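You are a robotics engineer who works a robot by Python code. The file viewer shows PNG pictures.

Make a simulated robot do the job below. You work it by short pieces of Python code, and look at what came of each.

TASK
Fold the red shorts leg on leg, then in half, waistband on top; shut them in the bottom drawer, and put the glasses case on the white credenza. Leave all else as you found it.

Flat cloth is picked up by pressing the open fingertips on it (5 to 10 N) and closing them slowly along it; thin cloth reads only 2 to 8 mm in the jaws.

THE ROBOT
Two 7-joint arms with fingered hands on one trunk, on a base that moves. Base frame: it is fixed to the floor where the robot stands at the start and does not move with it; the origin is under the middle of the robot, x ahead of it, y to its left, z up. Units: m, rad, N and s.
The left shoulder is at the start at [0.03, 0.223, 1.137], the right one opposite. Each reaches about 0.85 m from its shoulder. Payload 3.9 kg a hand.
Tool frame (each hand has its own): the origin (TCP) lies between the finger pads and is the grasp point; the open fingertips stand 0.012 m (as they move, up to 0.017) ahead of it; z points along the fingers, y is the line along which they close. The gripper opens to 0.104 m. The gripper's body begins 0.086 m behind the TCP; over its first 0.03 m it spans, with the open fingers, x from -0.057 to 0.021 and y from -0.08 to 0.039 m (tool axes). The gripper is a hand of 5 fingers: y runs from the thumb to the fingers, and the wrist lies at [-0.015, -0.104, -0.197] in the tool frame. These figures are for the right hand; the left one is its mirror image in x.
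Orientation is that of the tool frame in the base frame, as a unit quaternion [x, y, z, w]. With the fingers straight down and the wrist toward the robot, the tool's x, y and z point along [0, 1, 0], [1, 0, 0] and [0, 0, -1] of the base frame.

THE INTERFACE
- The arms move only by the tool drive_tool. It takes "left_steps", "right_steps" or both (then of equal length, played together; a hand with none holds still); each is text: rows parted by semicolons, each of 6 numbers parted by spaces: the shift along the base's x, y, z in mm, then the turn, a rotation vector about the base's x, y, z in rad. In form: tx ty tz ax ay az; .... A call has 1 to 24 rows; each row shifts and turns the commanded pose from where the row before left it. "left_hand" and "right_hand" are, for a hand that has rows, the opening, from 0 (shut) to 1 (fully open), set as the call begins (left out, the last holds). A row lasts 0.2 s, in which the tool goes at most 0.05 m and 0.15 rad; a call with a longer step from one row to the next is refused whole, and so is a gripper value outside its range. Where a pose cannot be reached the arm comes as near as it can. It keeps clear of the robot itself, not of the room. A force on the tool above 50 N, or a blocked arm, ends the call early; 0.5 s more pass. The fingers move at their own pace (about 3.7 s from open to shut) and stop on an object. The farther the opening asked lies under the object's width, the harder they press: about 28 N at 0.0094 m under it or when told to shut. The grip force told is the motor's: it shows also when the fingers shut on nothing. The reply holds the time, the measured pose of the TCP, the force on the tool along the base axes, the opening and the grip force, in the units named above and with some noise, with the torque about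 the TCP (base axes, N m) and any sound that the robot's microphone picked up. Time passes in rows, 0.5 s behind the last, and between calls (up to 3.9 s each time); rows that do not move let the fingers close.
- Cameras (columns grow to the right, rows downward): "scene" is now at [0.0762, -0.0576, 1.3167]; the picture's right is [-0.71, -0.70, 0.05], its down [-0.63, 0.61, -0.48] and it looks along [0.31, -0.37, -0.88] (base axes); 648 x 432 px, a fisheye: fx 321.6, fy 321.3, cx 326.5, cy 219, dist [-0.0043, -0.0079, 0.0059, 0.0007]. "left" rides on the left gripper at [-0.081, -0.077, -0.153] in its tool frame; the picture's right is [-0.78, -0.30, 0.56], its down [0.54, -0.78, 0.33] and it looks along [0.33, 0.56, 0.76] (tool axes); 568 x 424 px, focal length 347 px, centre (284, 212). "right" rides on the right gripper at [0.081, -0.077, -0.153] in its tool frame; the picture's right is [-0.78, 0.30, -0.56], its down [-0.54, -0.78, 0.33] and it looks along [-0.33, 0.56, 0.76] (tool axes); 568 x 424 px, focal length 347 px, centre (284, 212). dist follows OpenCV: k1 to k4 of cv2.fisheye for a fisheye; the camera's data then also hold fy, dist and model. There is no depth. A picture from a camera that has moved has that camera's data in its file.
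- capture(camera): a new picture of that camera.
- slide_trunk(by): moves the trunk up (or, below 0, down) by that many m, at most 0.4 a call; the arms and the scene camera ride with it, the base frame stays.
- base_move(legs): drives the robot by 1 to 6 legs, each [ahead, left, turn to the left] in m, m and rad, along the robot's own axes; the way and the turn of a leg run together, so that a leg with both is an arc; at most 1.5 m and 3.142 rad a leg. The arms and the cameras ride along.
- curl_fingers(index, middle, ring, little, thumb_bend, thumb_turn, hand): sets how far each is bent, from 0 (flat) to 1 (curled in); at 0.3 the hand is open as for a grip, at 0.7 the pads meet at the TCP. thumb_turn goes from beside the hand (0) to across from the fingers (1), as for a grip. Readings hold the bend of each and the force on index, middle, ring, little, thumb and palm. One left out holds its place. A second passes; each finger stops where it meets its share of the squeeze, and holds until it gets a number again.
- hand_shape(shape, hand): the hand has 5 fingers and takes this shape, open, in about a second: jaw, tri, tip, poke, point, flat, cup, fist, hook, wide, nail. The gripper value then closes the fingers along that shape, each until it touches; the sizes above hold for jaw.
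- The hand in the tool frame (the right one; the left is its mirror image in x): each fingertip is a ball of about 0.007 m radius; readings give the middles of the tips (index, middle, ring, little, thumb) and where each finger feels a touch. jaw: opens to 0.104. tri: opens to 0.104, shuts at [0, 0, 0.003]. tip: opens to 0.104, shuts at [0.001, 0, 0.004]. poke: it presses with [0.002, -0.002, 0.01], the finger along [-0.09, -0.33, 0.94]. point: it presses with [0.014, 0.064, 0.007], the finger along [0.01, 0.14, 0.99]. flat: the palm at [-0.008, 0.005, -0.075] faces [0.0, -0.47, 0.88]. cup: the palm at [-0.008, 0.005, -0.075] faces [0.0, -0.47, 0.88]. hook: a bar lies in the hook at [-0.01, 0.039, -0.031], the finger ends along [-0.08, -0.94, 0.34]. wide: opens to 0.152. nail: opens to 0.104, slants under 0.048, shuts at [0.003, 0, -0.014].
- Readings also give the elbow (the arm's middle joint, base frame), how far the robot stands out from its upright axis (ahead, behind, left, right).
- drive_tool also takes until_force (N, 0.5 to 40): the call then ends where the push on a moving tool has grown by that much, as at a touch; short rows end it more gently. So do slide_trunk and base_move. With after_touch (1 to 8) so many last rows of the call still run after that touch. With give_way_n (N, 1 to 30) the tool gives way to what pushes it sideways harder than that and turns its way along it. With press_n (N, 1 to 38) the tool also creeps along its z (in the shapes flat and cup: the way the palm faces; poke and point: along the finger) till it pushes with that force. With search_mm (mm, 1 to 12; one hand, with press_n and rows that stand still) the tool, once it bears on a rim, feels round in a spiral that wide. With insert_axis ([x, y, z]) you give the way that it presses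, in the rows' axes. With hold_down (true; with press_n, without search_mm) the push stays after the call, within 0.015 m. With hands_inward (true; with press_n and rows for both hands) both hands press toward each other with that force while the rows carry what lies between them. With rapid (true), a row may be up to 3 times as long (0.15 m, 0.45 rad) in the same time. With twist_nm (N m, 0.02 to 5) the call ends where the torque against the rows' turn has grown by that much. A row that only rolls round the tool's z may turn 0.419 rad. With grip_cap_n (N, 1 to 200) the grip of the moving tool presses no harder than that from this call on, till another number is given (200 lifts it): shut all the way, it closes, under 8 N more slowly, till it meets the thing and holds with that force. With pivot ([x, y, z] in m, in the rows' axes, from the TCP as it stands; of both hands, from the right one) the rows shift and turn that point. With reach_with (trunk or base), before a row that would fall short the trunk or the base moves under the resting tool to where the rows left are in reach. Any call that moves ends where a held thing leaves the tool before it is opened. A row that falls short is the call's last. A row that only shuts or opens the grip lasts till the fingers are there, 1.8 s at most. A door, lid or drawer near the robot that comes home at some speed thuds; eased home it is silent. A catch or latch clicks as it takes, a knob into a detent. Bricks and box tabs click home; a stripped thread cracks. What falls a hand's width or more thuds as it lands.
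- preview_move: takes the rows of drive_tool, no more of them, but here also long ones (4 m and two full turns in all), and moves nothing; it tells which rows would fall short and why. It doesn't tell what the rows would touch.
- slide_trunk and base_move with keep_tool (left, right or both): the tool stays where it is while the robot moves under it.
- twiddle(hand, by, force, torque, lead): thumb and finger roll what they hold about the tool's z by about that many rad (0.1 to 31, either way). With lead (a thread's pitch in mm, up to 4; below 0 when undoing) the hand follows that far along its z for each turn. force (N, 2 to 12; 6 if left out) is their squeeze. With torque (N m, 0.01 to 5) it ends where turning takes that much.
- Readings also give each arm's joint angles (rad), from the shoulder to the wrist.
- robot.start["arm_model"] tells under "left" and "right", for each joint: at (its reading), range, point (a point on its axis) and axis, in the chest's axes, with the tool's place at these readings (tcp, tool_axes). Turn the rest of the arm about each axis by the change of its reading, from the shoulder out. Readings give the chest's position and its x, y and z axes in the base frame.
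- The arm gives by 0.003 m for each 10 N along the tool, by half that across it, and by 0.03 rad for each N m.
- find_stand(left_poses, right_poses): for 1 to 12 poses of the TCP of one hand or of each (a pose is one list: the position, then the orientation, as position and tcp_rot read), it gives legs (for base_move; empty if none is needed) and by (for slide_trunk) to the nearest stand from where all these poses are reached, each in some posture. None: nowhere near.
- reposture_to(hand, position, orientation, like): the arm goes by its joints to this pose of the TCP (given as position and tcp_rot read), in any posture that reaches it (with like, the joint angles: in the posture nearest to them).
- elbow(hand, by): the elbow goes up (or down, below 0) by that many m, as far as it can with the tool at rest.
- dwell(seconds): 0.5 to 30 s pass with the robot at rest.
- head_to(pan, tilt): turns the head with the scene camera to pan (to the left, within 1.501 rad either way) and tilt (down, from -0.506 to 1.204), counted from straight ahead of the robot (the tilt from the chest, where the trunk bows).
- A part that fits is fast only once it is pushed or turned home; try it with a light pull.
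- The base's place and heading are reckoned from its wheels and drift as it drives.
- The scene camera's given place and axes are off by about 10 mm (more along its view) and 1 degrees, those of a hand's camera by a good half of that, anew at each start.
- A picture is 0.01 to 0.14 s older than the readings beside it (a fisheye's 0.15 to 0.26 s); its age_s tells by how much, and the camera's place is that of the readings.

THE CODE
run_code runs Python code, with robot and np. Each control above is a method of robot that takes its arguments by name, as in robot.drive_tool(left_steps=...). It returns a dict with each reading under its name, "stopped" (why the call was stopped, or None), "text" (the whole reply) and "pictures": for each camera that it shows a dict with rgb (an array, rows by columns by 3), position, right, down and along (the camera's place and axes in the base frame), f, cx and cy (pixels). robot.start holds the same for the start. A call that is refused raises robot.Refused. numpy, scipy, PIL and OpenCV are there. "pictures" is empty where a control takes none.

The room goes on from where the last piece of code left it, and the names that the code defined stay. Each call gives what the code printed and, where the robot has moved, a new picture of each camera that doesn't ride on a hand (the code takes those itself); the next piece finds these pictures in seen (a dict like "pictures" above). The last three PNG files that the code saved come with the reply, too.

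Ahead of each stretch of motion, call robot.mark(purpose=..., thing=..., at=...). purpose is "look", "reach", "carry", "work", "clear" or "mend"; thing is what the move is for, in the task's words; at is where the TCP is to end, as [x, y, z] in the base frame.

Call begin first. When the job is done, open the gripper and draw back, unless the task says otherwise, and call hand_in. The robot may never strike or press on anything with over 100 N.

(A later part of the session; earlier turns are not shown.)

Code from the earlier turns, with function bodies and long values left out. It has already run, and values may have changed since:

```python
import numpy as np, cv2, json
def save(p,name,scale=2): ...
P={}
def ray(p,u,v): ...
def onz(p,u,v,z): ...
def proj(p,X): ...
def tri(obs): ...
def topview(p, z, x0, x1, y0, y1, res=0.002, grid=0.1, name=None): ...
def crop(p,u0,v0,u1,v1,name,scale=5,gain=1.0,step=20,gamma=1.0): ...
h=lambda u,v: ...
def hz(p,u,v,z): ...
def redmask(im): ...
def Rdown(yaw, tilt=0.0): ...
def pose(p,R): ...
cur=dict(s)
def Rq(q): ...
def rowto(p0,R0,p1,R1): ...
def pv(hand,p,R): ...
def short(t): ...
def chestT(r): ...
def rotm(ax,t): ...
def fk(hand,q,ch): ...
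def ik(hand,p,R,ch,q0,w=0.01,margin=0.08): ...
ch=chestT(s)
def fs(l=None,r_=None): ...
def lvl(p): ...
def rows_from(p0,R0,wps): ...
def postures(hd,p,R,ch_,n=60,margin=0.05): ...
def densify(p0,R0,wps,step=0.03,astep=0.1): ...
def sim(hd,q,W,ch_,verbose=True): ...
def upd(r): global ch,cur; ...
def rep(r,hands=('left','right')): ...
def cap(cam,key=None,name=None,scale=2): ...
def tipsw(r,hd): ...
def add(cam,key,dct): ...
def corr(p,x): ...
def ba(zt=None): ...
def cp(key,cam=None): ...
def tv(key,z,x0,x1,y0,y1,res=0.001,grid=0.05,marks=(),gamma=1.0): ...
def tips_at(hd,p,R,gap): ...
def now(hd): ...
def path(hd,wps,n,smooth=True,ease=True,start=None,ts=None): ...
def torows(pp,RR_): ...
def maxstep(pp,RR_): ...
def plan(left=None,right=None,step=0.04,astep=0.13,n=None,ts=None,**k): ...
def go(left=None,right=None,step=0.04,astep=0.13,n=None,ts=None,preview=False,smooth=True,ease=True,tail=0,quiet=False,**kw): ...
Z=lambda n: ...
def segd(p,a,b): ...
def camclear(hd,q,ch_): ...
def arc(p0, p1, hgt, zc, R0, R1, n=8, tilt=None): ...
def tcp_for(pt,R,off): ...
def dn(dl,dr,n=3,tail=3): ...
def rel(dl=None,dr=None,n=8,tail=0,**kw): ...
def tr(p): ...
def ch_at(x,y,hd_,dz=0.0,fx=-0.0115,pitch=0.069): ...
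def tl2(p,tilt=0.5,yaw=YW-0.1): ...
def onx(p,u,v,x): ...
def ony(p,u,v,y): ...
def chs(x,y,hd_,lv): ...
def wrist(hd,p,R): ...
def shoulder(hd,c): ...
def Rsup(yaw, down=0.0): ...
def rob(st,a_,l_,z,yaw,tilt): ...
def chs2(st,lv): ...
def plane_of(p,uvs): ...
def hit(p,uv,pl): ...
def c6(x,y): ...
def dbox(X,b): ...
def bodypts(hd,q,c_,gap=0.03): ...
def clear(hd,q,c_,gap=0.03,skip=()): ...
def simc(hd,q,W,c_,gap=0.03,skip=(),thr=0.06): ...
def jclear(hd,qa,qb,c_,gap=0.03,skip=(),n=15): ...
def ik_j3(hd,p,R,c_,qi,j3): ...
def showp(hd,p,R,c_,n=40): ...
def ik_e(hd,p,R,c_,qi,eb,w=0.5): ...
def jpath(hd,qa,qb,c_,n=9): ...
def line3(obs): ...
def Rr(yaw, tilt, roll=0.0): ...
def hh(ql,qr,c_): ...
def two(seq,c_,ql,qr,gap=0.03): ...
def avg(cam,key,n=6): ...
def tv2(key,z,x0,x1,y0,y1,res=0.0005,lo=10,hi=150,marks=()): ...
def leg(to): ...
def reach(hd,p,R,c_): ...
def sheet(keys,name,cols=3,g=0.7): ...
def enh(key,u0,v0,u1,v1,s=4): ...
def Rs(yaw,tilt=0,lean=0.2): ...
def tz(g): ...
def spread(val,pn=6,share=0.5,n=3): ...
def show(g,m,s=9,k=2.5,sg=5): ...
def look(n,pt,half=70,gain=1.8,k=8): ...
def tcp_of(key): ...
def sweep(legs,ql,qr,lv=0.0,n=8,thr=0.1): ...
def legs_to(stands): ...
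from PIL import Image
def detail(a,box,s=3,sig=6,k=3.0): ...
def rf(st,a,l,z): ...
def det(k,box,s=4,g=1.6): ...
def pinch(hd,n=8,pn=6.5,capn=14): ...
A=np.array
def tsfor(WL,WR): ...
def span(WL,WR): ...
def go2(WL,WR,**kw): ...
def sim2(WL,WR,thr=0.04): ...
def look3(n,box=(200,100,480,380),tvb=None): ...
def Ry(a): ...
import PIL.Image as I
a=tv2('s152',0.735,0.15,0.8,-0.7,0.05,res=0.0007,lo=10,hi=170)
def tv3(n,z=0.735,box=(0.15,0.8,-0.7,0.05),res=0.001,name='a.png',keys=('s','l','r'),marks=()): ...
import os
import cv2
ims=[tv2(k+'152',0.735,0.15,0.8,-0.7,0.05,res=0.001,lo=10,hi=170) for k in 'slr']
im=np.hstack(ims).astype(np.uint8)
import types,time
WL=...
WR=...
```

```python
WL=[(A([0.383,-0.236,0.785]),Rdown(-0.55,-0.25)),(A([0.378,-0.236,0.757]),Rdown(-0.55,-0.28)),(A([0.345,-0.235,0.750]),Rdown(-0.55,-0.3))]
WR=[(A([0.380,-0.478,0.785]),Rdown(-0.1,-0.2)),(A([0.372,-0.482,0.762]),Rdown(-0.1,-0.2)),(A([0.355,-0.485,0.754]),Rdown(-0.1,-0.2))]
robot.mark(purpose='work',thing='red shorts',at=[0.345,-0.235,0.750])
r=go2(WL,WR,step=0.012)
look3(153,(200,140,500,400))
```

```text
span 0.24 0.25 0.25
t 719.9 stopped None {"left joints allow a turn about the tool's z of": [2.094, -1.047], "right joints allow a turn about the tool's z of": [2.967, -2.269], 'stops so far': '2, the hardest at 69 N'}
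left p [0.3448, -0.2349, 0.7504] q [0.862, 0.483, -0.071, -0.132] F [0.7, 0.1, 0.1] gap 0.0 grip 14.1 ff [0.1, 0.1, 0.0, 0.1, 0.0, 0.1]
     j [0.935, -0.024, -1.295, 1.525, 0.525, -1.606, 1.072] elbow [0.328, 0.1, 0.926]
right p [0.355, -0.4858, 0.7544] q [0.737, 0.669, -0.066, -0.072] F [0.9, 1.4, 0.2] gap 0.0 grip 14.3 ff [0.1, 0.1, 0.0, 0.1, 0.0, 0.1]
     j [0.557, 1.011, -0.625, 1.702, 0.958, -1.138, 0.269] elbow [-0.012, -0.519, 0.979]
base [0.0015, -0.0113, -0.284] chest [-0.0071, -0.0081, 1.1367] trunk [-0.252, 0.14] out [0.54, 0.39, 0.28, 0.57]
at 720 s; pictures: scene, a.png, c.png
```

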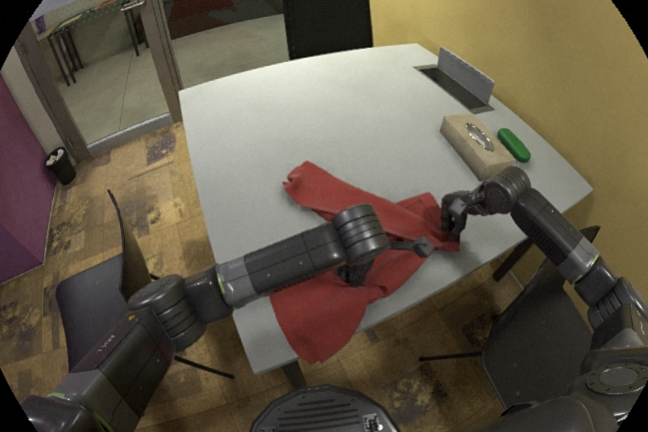

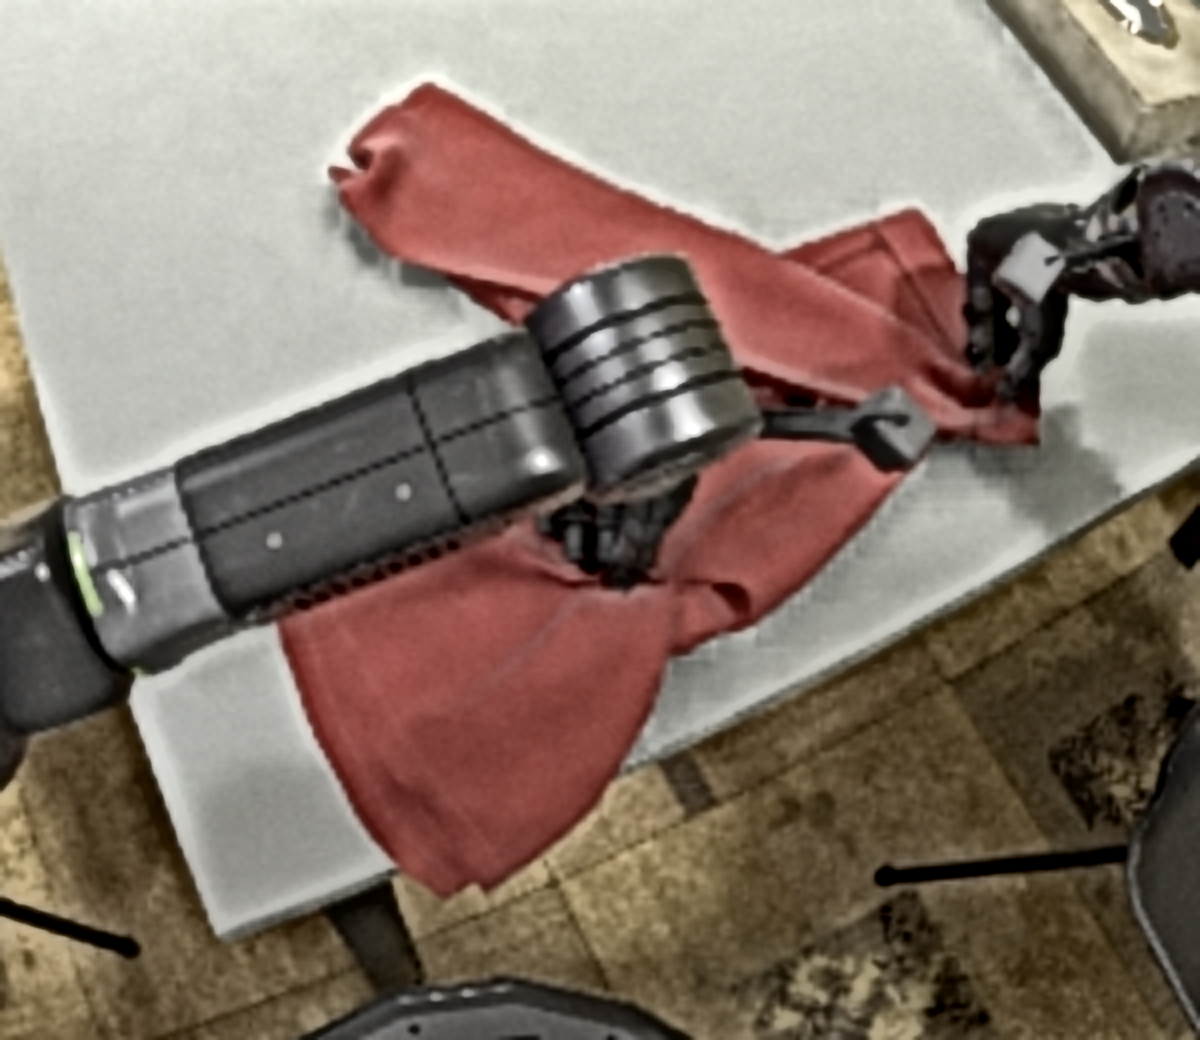

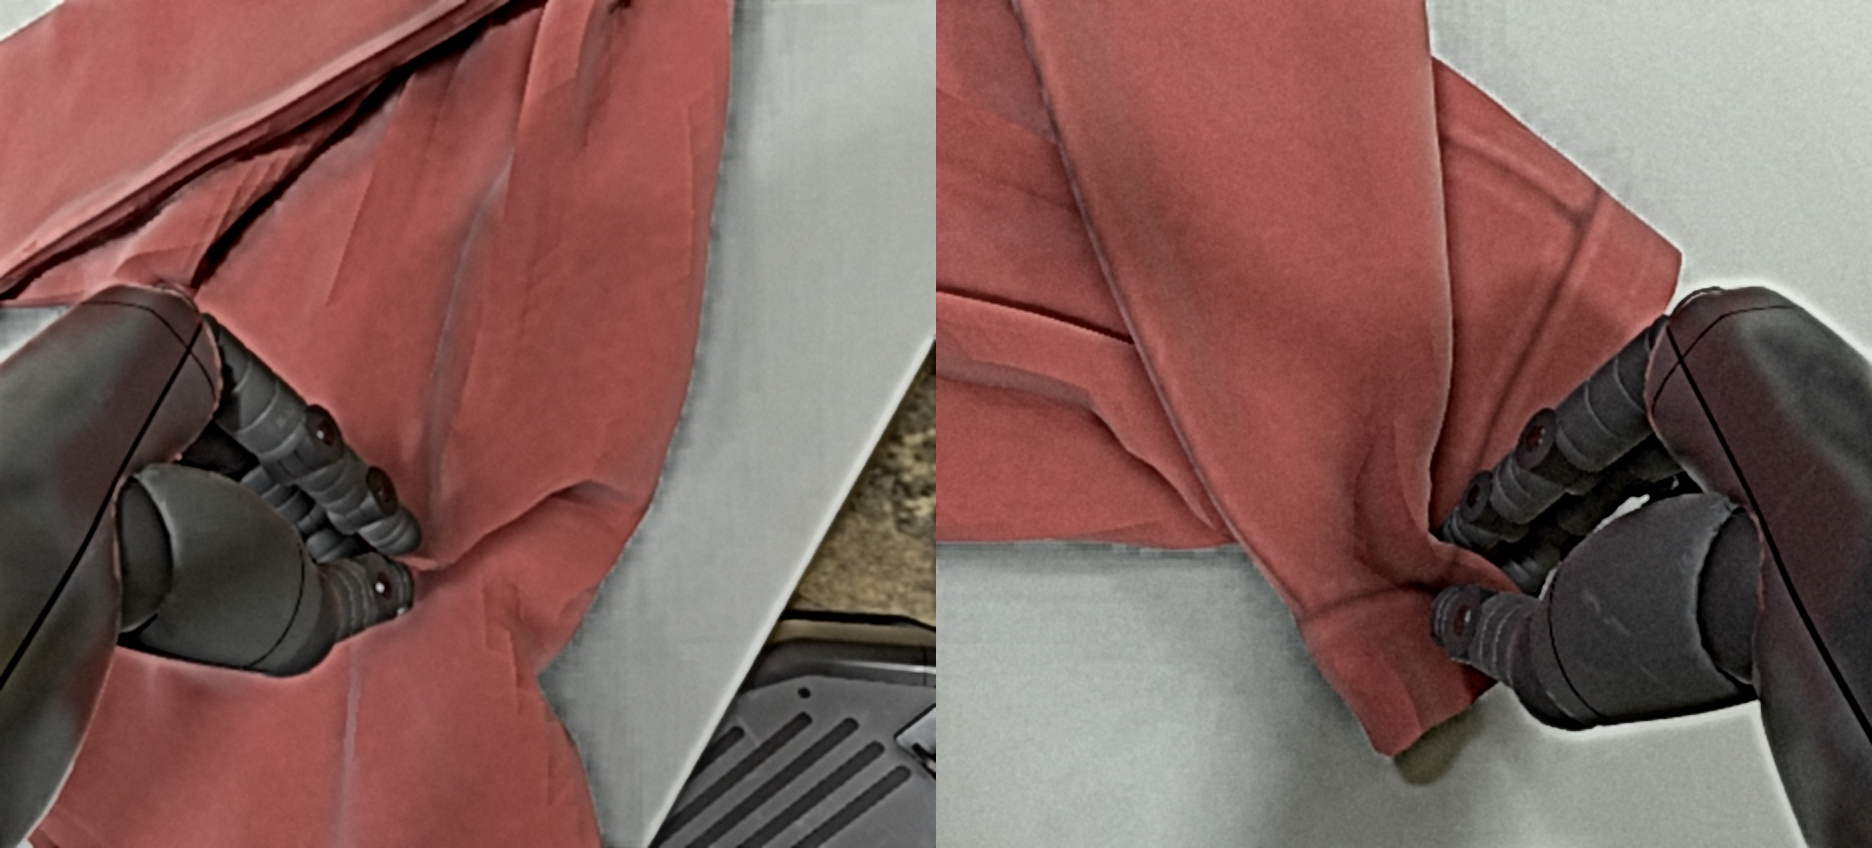

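```python
WL=[(A([0.348,-0.235,0.775]),Rdown(-0.55,-0.25)),(A([0.40,-0.22,0.85]),Rdown(-0.6,-0.1)),(A([0.55,-0.19,0.87]),Rdown(-0.8,0.15)),(A([0.645,-0.175,0.835]),Rdown(-0.87,0.25))]
q=simc('left',A(cur['left_joint angles']),WL+[(A([0.665,-0.19,0.748]),Rdown(-0.87,0.25))],ch)
```

```text
[ 0.348 -0.235  0.775] [ 0.96 -0.02 -1.29  1.59  0.51 -1.64  1.09] err 0.0 elb [0.33 0.1  0.93] {'table': (0.03, 'hand')}
    [ 0.4  -0.22  0.85] [ 1.07  0.08 -1.2   1.73  0.53 -1.65  1.02] err 0.0 elb [0.37 0.13 0.96] {'table': (0.049, 'hand')}
    [ 0.55 -0.19  0.87] [ 1.12  0.32 -1.11  1.56  0.64 -1.14  0.59] err 0.0 elb [0.39 0.2  0.98] {}
    [ 0.645 -0.175  0.835] [ 1.13  0.31 -1.09  1.19  0.83 -0.77  0.22] err 0.0 elb [0.39 0.2  0.99] {}
    [ 0.665 -0.19   0.748] [ 1.08  0.15 -1.12  0.81  0.95 -0.53 -0.02] err 0.0 elb [0.37 0.15 0.97] {'table': (0.003, 'hand')}
at 720 s; pictures: none, as the robot has not moved
```

```python
robot.mark(purpose='clear',thing='red shorts',at=[0.348,-0.235,0.775])
r=rel(dl=[2,0,16],n=7,left_hand=0.34)
robot.mark(purpose='reach',thing='red shorts',at=[0.645,-0.175,0.835])
r=go(left=WL[1:],step=0.035)
look3(154,(200,120,500,400))
```

```text
t 721.8 stopped None {"left joints allow a turn about the tool's z of": [2.269, -1.047], 'stops so far': '2, the hardest at 69 N'}
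left p [0.3468, -0.2346, 0.7663] q [0.862, 0.483, -0.071, -0.132] F [0.0, 0.6, -0.2] gap 0.036 grip 0.0 ff [0.0, 0.0, 0.1, 0.0, 0.0, 0.0]
     j [0.955, -0.026, -1.274, 1.546, 0.541, -1.641, 1.068] elbow [0.332, 0.099, 0.931]
base [0.0014, -0.0113, -0.284] chest [-0.0072, -0.008, 1.1367] trunk [-0.252, 0.14] out [0.54, 0.39, 0.28, 0.57]
t 725.3 stopped None {"left joints allow a turn about the tool's z of": [1.047, -1.92], 'stops so far': '2, the hardest at 69 N'}
left p [0.6456, -0.1758, 0.8352] q [0.931, 0.343, 0.044, 0.118] F [-0.4, 0.3, 0.0] gap 0.036 grip 0.0 ff [0.0, 0.0, 0.1, 0.1, 0.0, 0.0]
     j [1.122, 0.312, -1.073, 1.199, 0.82, -0.771, 0.223] elbow [0.386, 0.199, 0.985]
base [0.0014, -0.0113, -0.284] chest [-0.0062, -0.0074, 1.1367] trunk [-0.252, 0.14] out [0.72, 0.39, 0.39, 0.57]
at 725 s; pictures: scene, a.png, c.png
```

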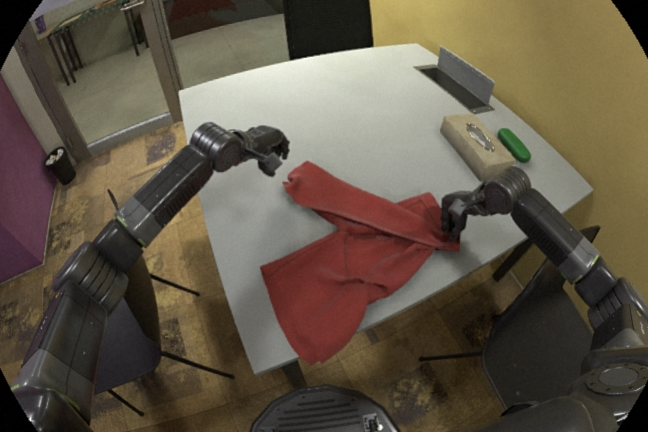

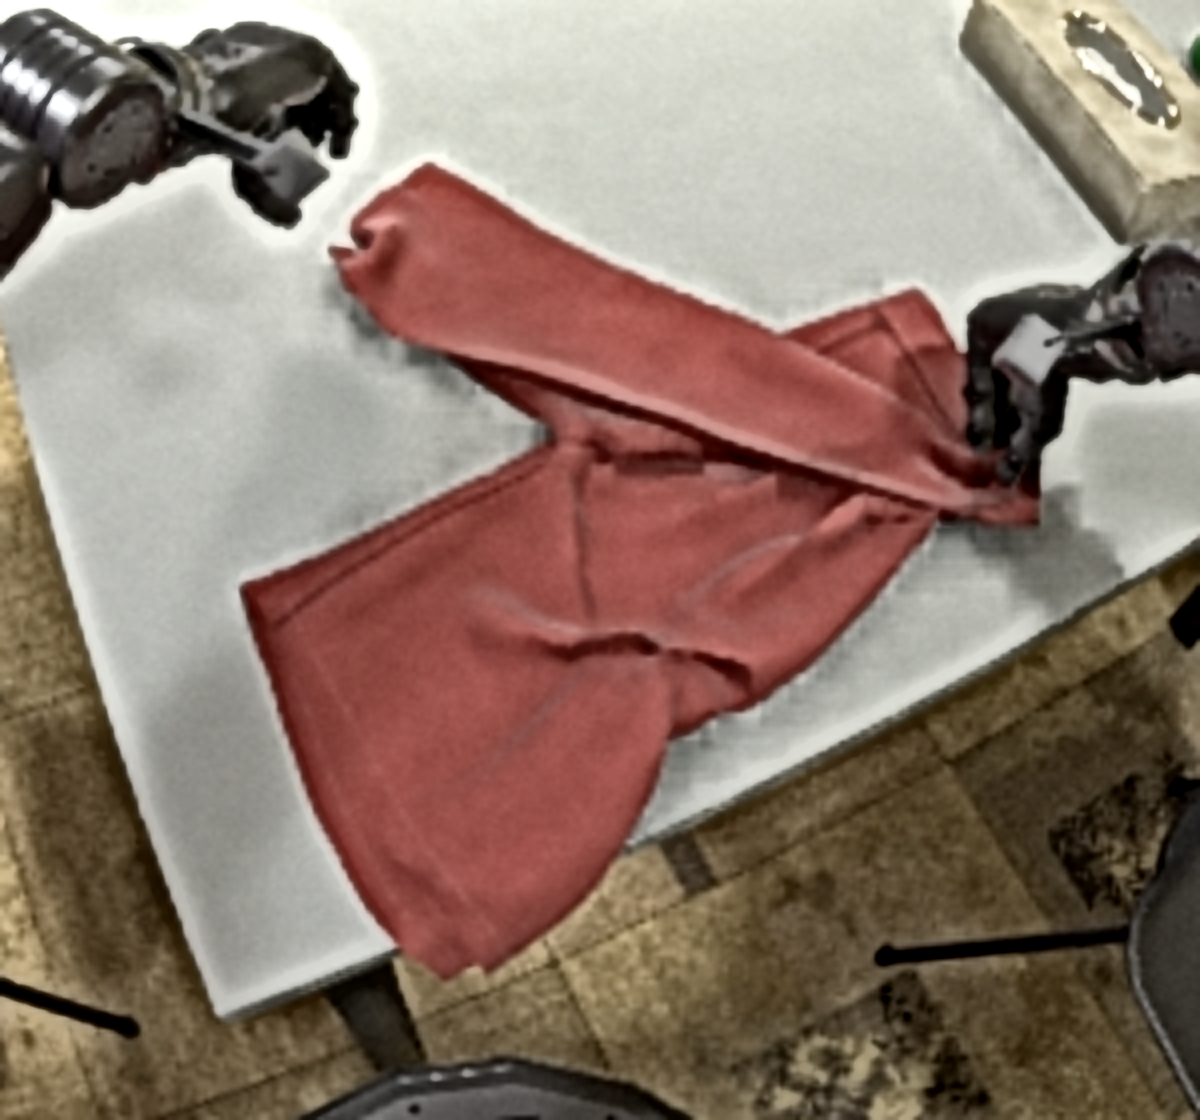

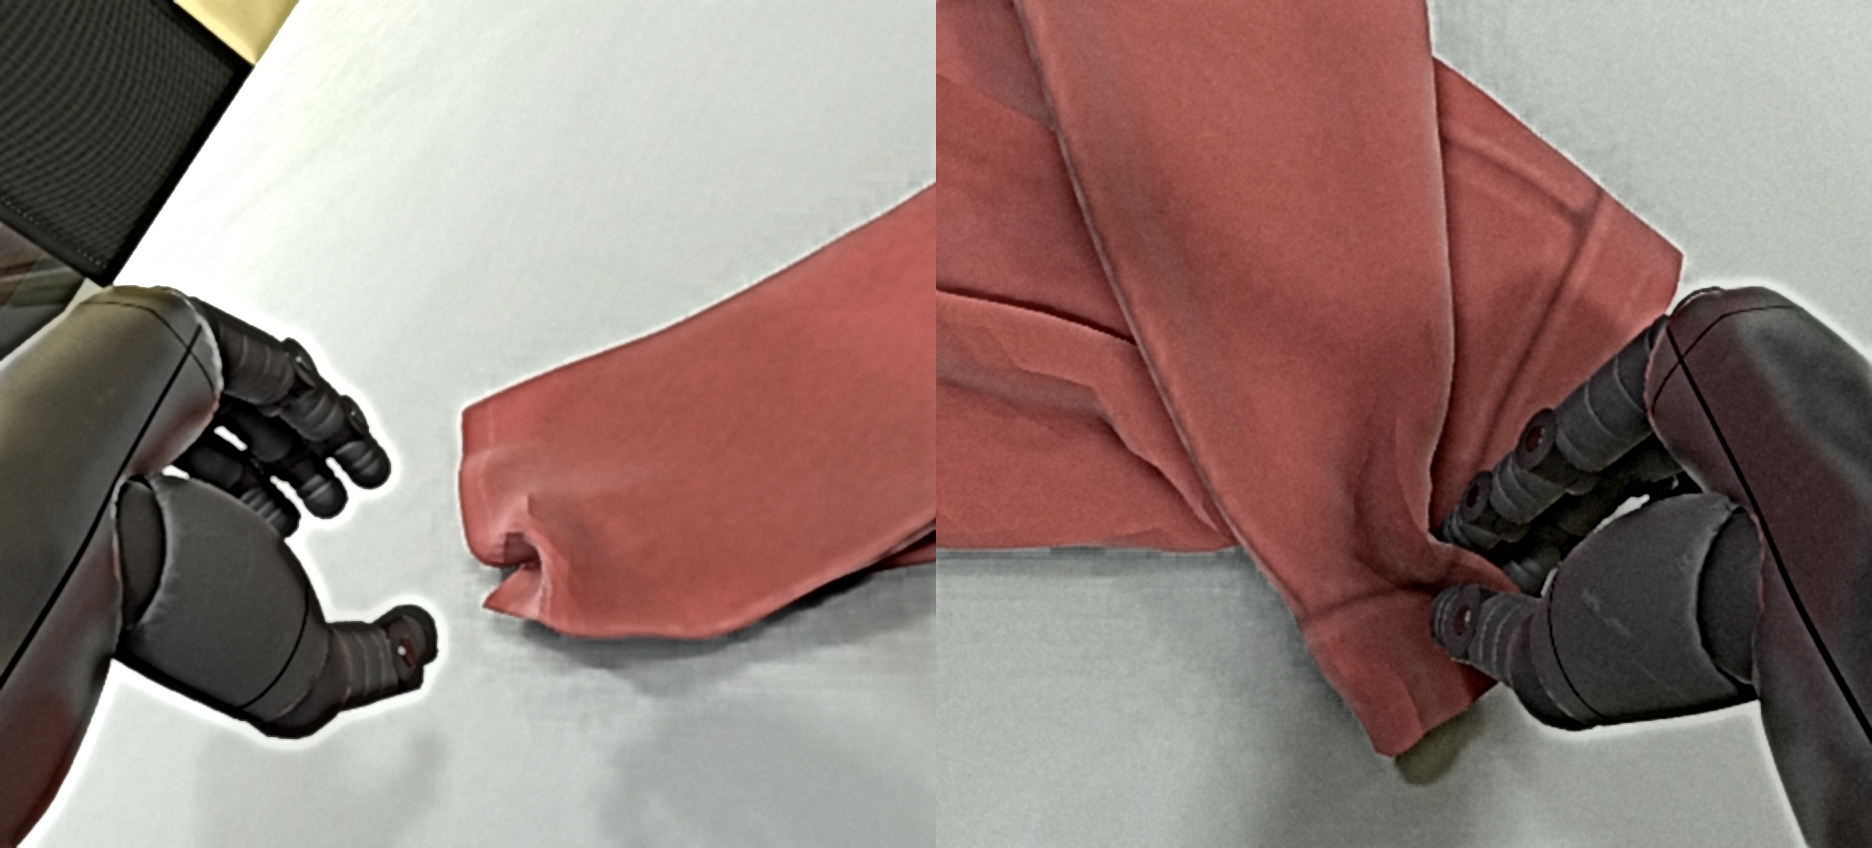

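```python
print('tip',tri([(cp('s154'),283.25,183),(cp('l154'),342,303)]))
print('pleat',tri([(cp('s154'),291.25,178),(cp('l154'),365,267.5)]))
print('far',tri([(cp('s154'),200+430/4,120+163/4),(cp('l154'),100+464/2,411/2)]))
print('bulge',tri([(cp('s154'),200+400/4,120+338/4),(cp('l154'),100+715/2,636/2)]))
avg('left','l154b',12)
Image.fromarray(det('l154b',(310,170,568,350),6,1.5)).save('a.png')
Image.fromarray(det('s154',(270,150,400,260),10,1.6)).save('b.png')
```

```text
tip (array([ 0.6912, -0.1944,  0.7147]), [0.0003, 0.0003])
pleat (array([ 0.6254, -0.2001,  0.7944]), [0.0013, 0.0013])
far (array([ 0.7204, -0.2773,  0.7405]), [0.0006, 0.0006])
bulge (array([ 0.5949, -0.2042,  0.7239]), [0.0016, 0.0016])
at 725 s; pictures: a.png, b.png
```

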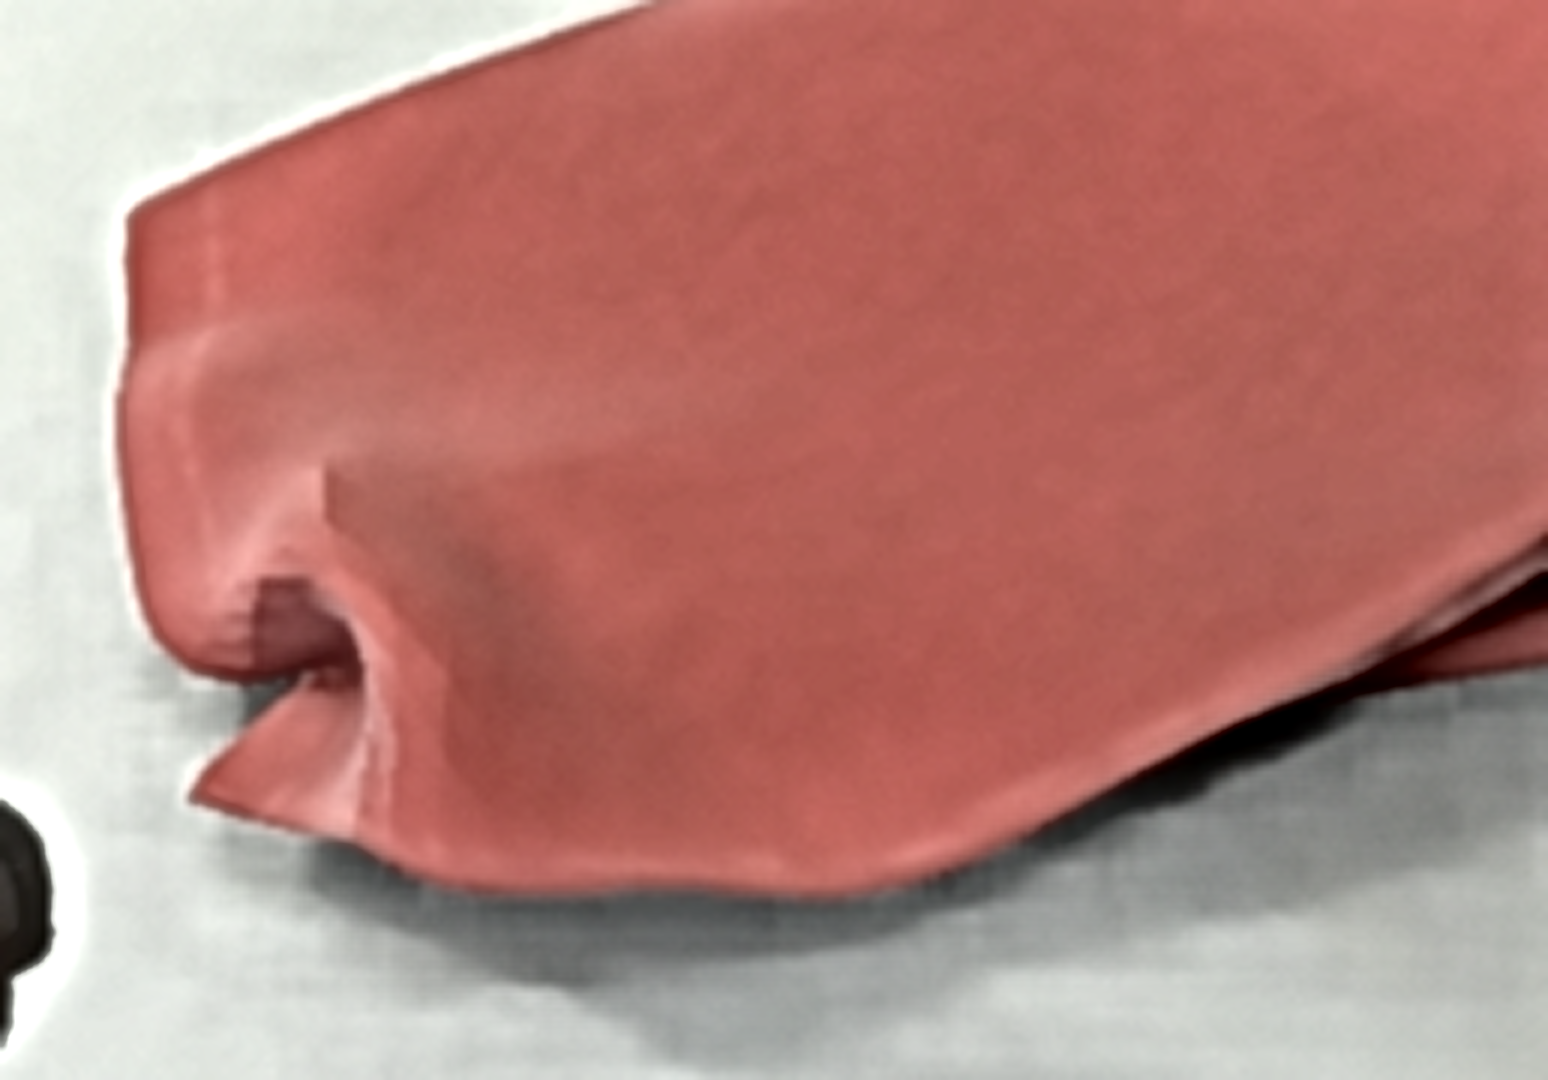

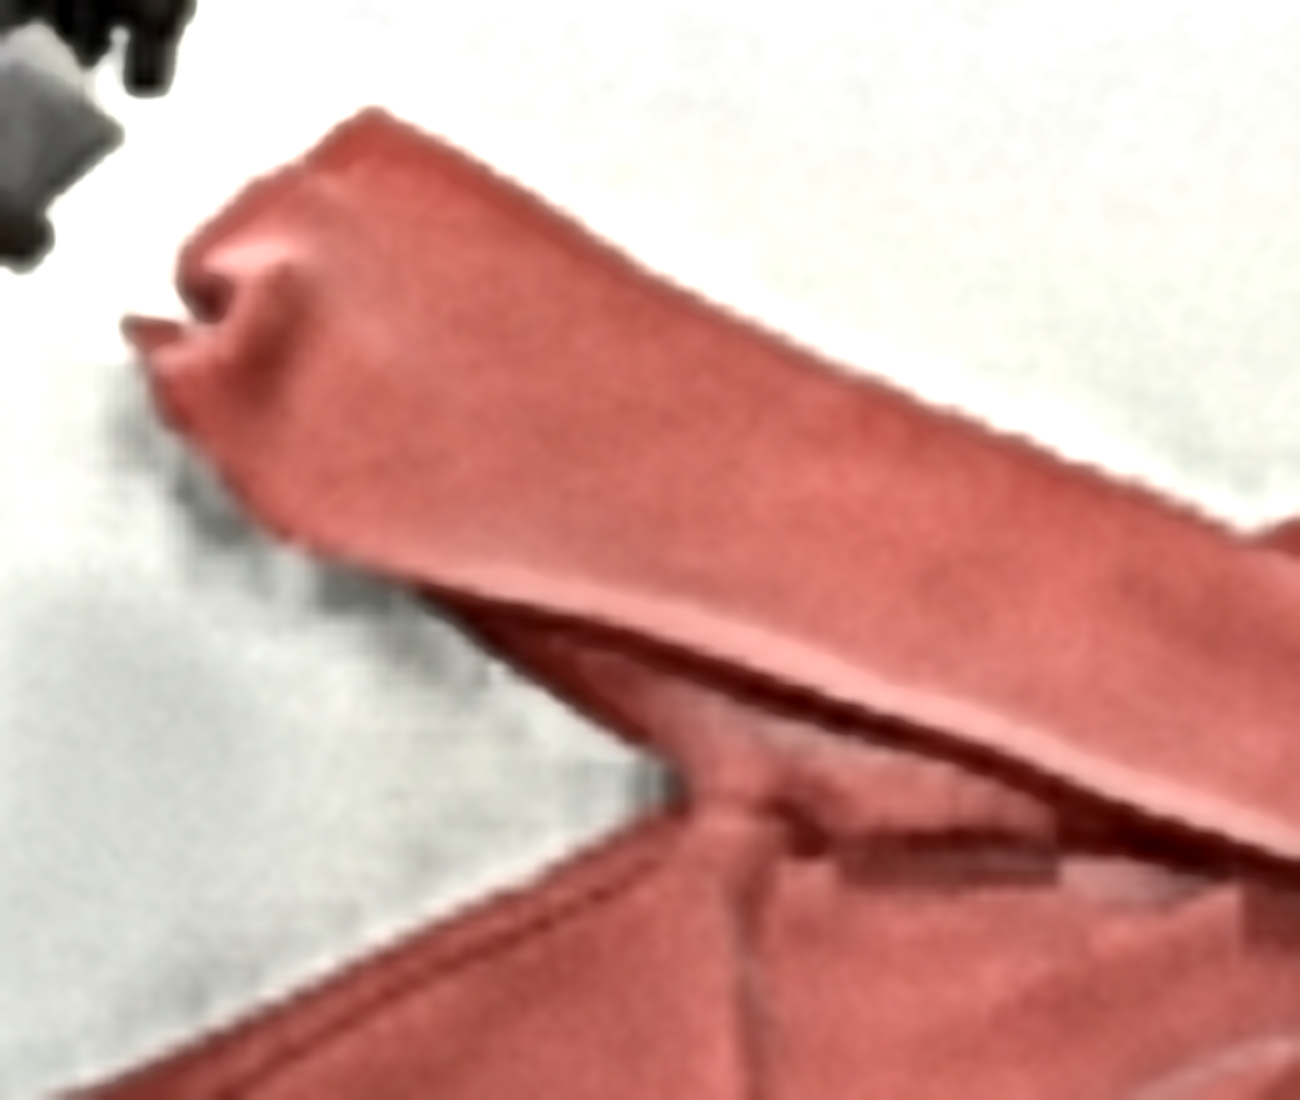

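```python
for k in ['l149','l150','l151','l152','l153']:
    if k in P: print(k, P[k]['position'], proj(cp(k),A([0.668,-0.183,0.745])), proj(cp(k),A([0.72,-0.277,0.74])))
Image.fromarray(np.hstack([det('l152',(0,30,200,230),4,1.5),det('l153',(0,30,200,230),4,1.5)])).save('a.png')
```

```text
l149 [ 0.1439 -0.015   0.9236] [[110.8518 119.26  ]] [[122.8783  73.8539]]
l150 [ 0.2393 -0.2638  0.8976] [[ 76.6095 173.7432]] [[107.4508  97.9691]]
l151 [ 0.2897 -0.2845  0.9887] [[ 93.8058 175.536 ]] [[105.5738  90.8194]]
l152 [ 0.2897 -0.2845  0.9887] [[ 93.8058 175.536 ]] [[105.5738  90.8194]]
l153 [ 0.278  -0.2904  0.9184] [[  6.7698 150.4805]] [[20.0101 49.7708]]
at 725 s; pictures: a.png
```

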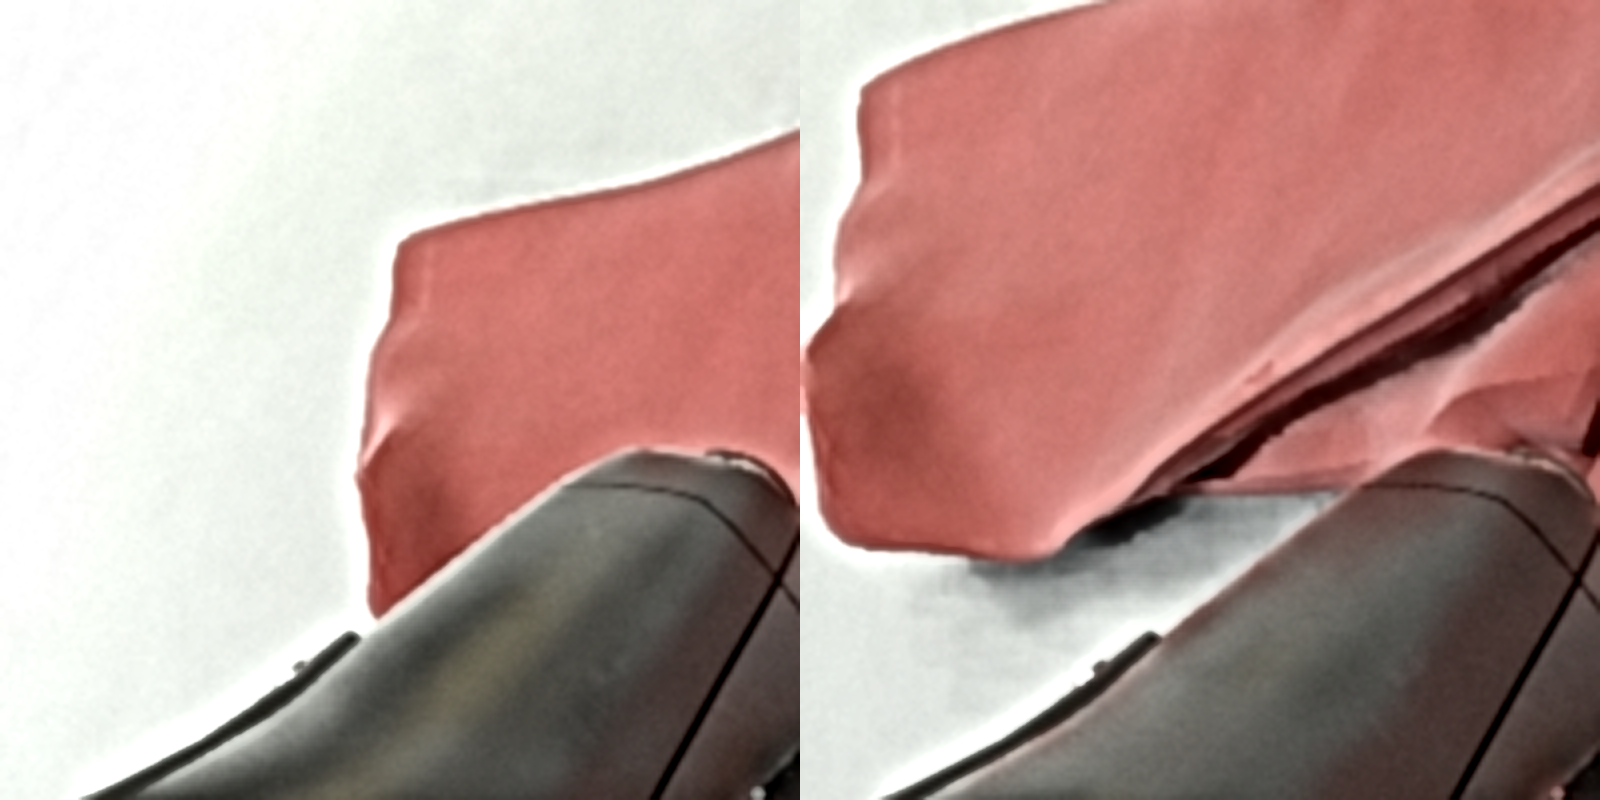

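```python
print('pleat',tri([(cp('l153'),1.75,117.5),(cp('l152'),90,148),(cp('l154'),369,276.7)]))
print('pleat2',tri([(cp('l153'),10,106),(cp('l152'),97,138),(cp('l154'),364,255)]))
print('far',tri([(cp('l153'),(862-800)/4,30+90/4),(cp('l152'),100,30+241/4),(cp('l154'),310+128/6,170+213/6)]))
print('bulge',tri([(cp('l153'),(1040-800)/4,30+560/4),(cp('l154'),310+860/6,170+893/6)]))
print('edge0',tri([(cp('l153'),(835-800)/4,30+540/4),(cp('l154'),310+440/6,170+880/6)]))
def onz(k,u,v,z):
    p=cp(k)
    from scipy.optimize import least_squares
    s=least_squares(lambda xy: proj(p,A([xy[0],xy[1],z])).ravel()-A([u,v]),p['position'][:2]+p['along'][:2]*(z-p['position'][2])/p['along'][2])
    return A([s.x[0],s.x[1],z])
for z in (0.735,0.745,0.755): print(z,onz('l154',342,303,z),onz('l154',310+440/6,170+880/6,z),onz('l154',310+860/6,170+893/6,z))
print(onz('l154',310+1350/6,170+692/6,0.733),onz('l154',567,170+660/6,0.733),onz('l153',(1180-800)/4,30+492/4,0.733),onz('l153',(1350-800)/4,30+490/4,0.733))
print(tipsw(cur,'left'))
```

```text
pleat (array([ 0.6475, -0.2134,  0.7665]), [0.004, 0.0071, 0.0092])
pleat2 (array([ 0.6577, -0.2265,  0.7602]), [0.0019, 0.0043, 0.0039])
far (array([ 0.717 , -0.2739,  0.746 ]), [0.0022, 0.002, 0.0005])
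bulge (array([ 0.5918, -0.1971,  0.7364]), [0.0012, 0.0012])
edge0 (array([ 0.6245, -0.1825,  0.76  ]), [0.0006, 0.0006])
0.735 [ 0.6765 -0.1902  0.735 ] [ 0.639  -0.1883  0.735 ] [ 0.5931 -0.1986  0.735 ]
0.745 [ 0.6692 -0.188   0.745 ] [ 0.6334 -0.1862  0.745 ] [ 0.5894 -0.196   0.745 ]
0.755 [ 0.6619 -0.1858  0.755 ] [ 0.6278 -0.1841  0.755 ] [ 0.5858 -0.1935  0.755 ]
[ 0.5546 -0.2296  0.733 ] [ 0.5405 -0.2355  0.733 ] [ 0.5582 -0.2268  0.733 ] [ 0.5094 -0.2464  0.733 ]
[[ 0.6573 -0.1986  0.8377]
 [ 0.67   -0.1879  0.8377]
 [ 0.6819 -0.1767  0.841 ]
 [ 0.6935 -0.1662  0.8538]
 [ 0.6296 -0.1572  0.8256]]
at 725 s; pictures: none, as the robot has not moved
```

```python
W=[(A([0.634,-0.192,0.79]),Rdown(-1.05,0.2)),(A([0.632,-0.196,0.752]),Rdown(-1.08,0.18))]
q=simc('left',A(cur['left_joint angles']),W,ch)
robot.mark(purpose='reach',thing='red shorts',at=[0.632,-0.196,0.752])
r=go(left=W,step=0.012,left_hand=0.38)
print(tipsw(cur,'left'))
avg('left','l155',8)
Image.fromarray(det('l155',(200,130,500,380),5,1.5)).save('a.png')
```

```text
[ 0.634 -0.192  0.79 ] [ 1.11  0.22 -1.09  0.99  1.09 -0.72 -0.18] err 0.0 elb [0.38 0.17 0.98] {'table': (0.046, 'hand')}
    [ 0.632 -0.196  0.752] [ 1.09  0.16 -1.09  0.85  1.16 -0.67 -0.33] err 0.0 elb [0.38 0.15 0.97] {'table': (0.008, 'hand')}
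t 727.8 stopped None {"left joints allow a turn about the tool's z of": [0.349, 0.0], 'stops so far': '2, the hardest at 69 N'}
left p [0.6316, -0.1955, 0.7516] q [0.966, 0.241, 0.019, 0.089] F [-0.2, 0.2, 0.4] gap 0.0397 grip 0.0 ff [0.1, 0.0, 0.1, 0.0, 0.0, 0.1]
     j [1.087, 0.171, -1.089, 0.859, 1.187, -0.668, -0.346] elbow [0.375, 0.155, 0.971]
base [0.0014, -0.0113, -0.284] chest [-0.0063, -0.0075, 1.1367] trunk [-0.252, 0.14] out [0.72, 0.39, 0.34, 0.57]
[[ 0.6386 -0.2221  0.7528]
 [ 0.6535 -0.2143  0.7524]
 [ 0.668  -0.2064  0.7566]
 [ 0.6809 -0.1986  0.7689]
 [ 0.6196 -0.1716  0.7434]]
at 728 s; pictures: scene, a.png
```

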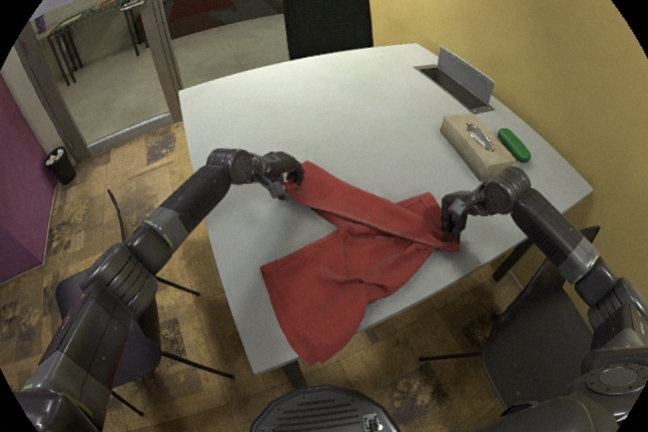

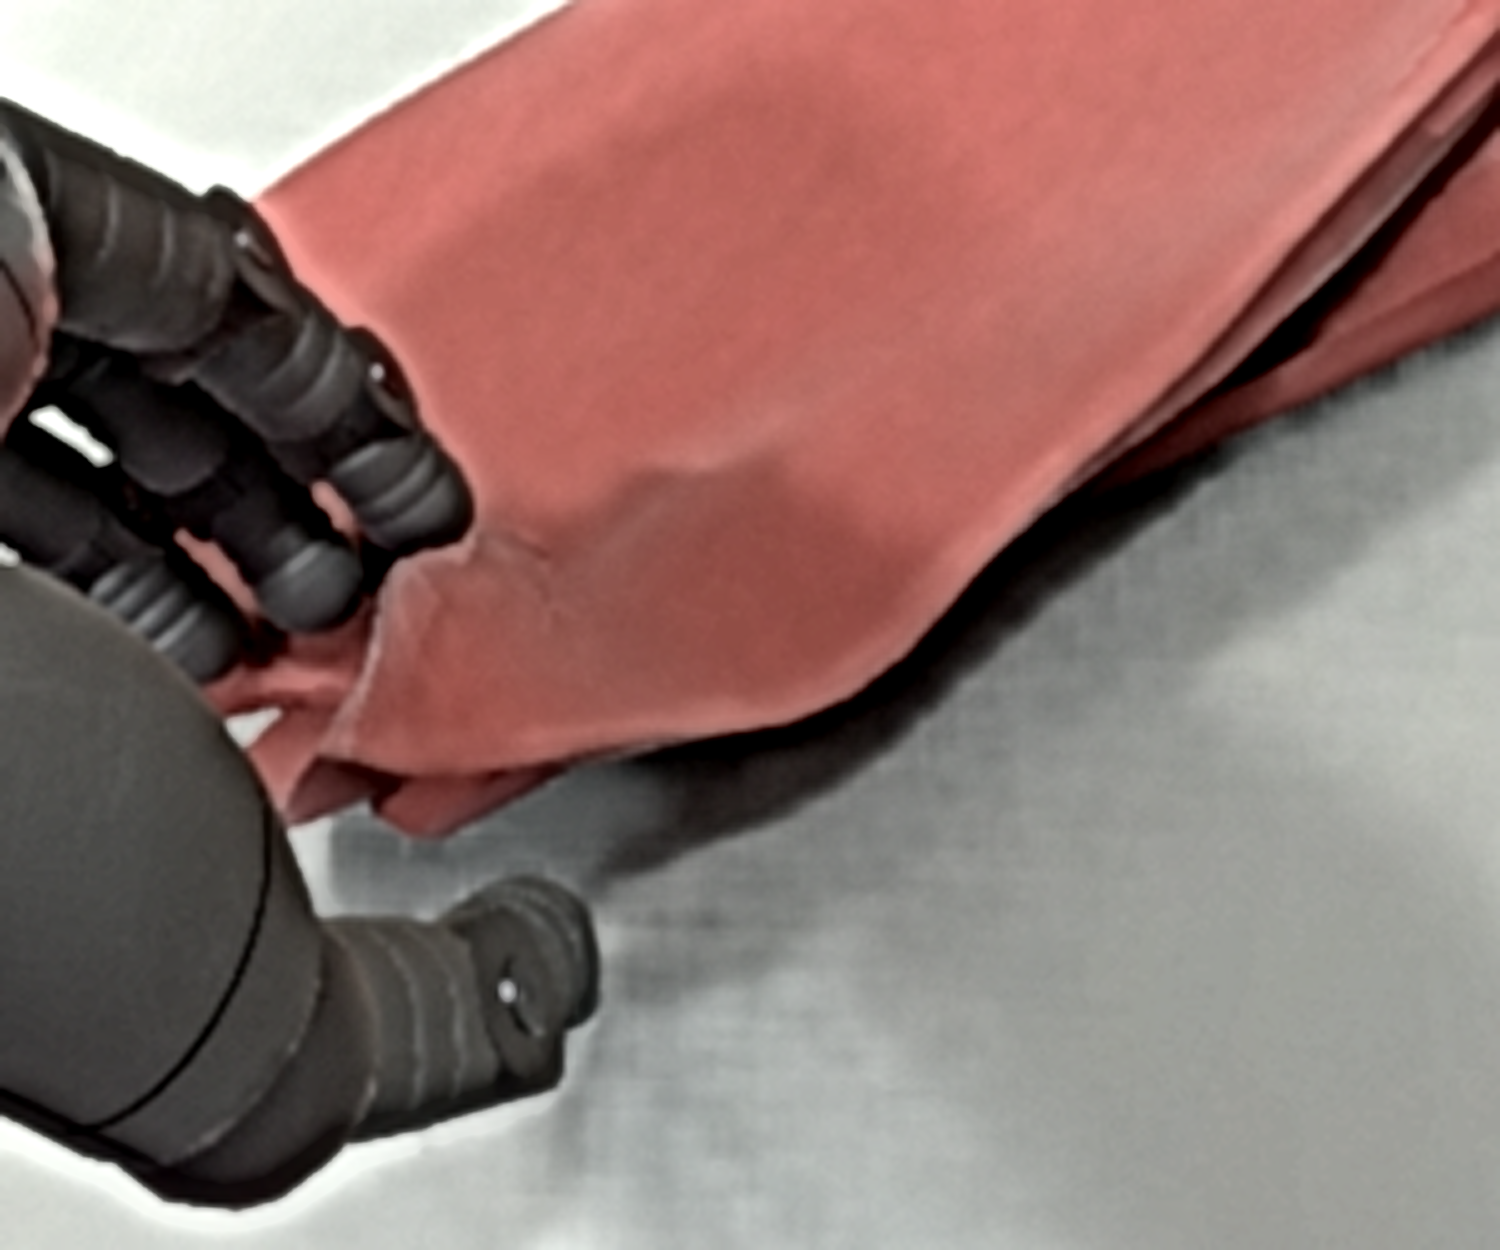

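```python
f5=lambda u,v:(200+u/5,130+v/5)
for nm,(u,v) in dict(lowc=(430,832),low2=(570,765),low3=(1100,490),low4=(1490,322),topc=(330,755),top2=(560,762),top3=(820,710)).items():
    print(nm,[onz('l155',*f5(u,v),z) for z in (0.735,0.745,0.757)])
print(tri([(cp('l155'),*f5(335,752)),(cp('l154'),310+360/6,170+832/6)]))
print(tri([(cp('l155'),*f5(840,700)),(cp('l154'),310+860/6,170+893/6)]))
```

```text
lowc [array([ 0.6411, -0.1879,  0.735 ]), array([ 0.6328, -0.1848,  0.745 ]), array([ 0.6228, -0.181 ,  0.757 ])]
low2 [array([ 0.6229, -0.1957,  0.735 ]), array([ 0.6158, -0.1921,  0.745 ]), array([ 0.6072, -0.1877,  0.757 ])]
low3 [array([ 0.565 , -0.2231,  0.735 ]), array([ 0.5615, -0.2177,  0.745 ]), array([ 0.5574, -0.2112,  0.757 ])]
low4 [array([ 0.5306, -0.2358,  0.735 ]), array([ 0.5293, -0.2296,  0.745 ]), array([ 0.5279, -0.2221,  0.757 ])]
topc [array([ 0.6596, -0.1977,  0.735 ]), array([ 0.6501, -0.1939,  0.745 ]), array([ 0.6386, -0.1894,  0.757 ])]
top2 [array([ 0.6244, -0.1961,  0.735 ]), array([ 0.6171, -0.1924,  0.745 ]), array([ 0.6084, -0.188 ,  0.757 ])]
top3 [array([ 0.5929, -0.2011,  0.735 ]), array([ 0.5877, -0.1971,  0.745 ]), array([ 0.5814, -0.1923,  0.757 ])]
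(array([ 0.6339, -0.1866,  0.762 ]), [0.0013, 0.0013])
(array([ 0.5895, -0.1985,  0.7405]), [0.002, 0.002])
at 728 s; pictures: none, as the robot has not moved
```

```python
robot.mark(purpose='reach',thing='red shorts',at=[0.632,-0.197,0.757])
r=rel(dl=[0,-1,6],n=6,tail=4,left_hand=0.0,grip_cap_n=14)
robot.mark(purpose='work',thing='red shorts',at=[0.615,-0.185,0.81])
r=go(left=[(A([0.615,-0.185,0.81]),Rdown(-1.0,0.18))],step=0.015)
look3(156,(200,120,500,400))
```

```text
t 730.1 stopped None {'left_mean force': [-0.04, 0.2, 0.21], 'right_mean force': [0.93, 1.15, 0.29], "left joints allow a turn about the tool's z of": [0.349, -1.745], 'stops so far': '2, the hardest at 69 N'}
left p [0.6312, -0.1968, 0.7572] q [0.966, 0.241, 0.019, 0.089] F [0.0, 0.1, 0.4] gap 0.0 grip 14.0 ff [0.0, 0.0, 0.1, 0.0, 0.1, 0.0]
     j [1.105, 0.18, -1.122, 0.873, 1.201, -0.663, -0.319] elbow [0.378, 0.157, 0.976]
base [0.0014, -0.0113, -0.284] chest [-0.0064, -0.0075, 1.137] trunk [-0.252, 0.14] out [0.71, 0.39, 0.34, 0.57]
t 731.6 stopped None {"left joints allow a turn about the tool's z of": [0.873, -1.92], 'stops so far': '2, the hardest at 69 N'}
left p [0.6161, -0.1848, 0.8105] q [0.956, 0.28, 0.025, 0.084] F [-0.4, 0.1, -0.5] gap 0.0 grip 13.3 ff [0.1, 0.0, 0.0, 0.0, 0.0, 0.0]
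     j [1.129, 0.297, -1.131, 1.173, 0.976, -0.787, 0.056] elbow [0.386, 0.193, 0.986]
base [0.0014, -0.0113, -0.284] chest [-0.0064, -0.0074, 1.137] trunk [-0.252, 0.14] out [0.69, 0.39, 0.38, 0.57]
at 732 s; pictures: scene, a.png, c.png
```

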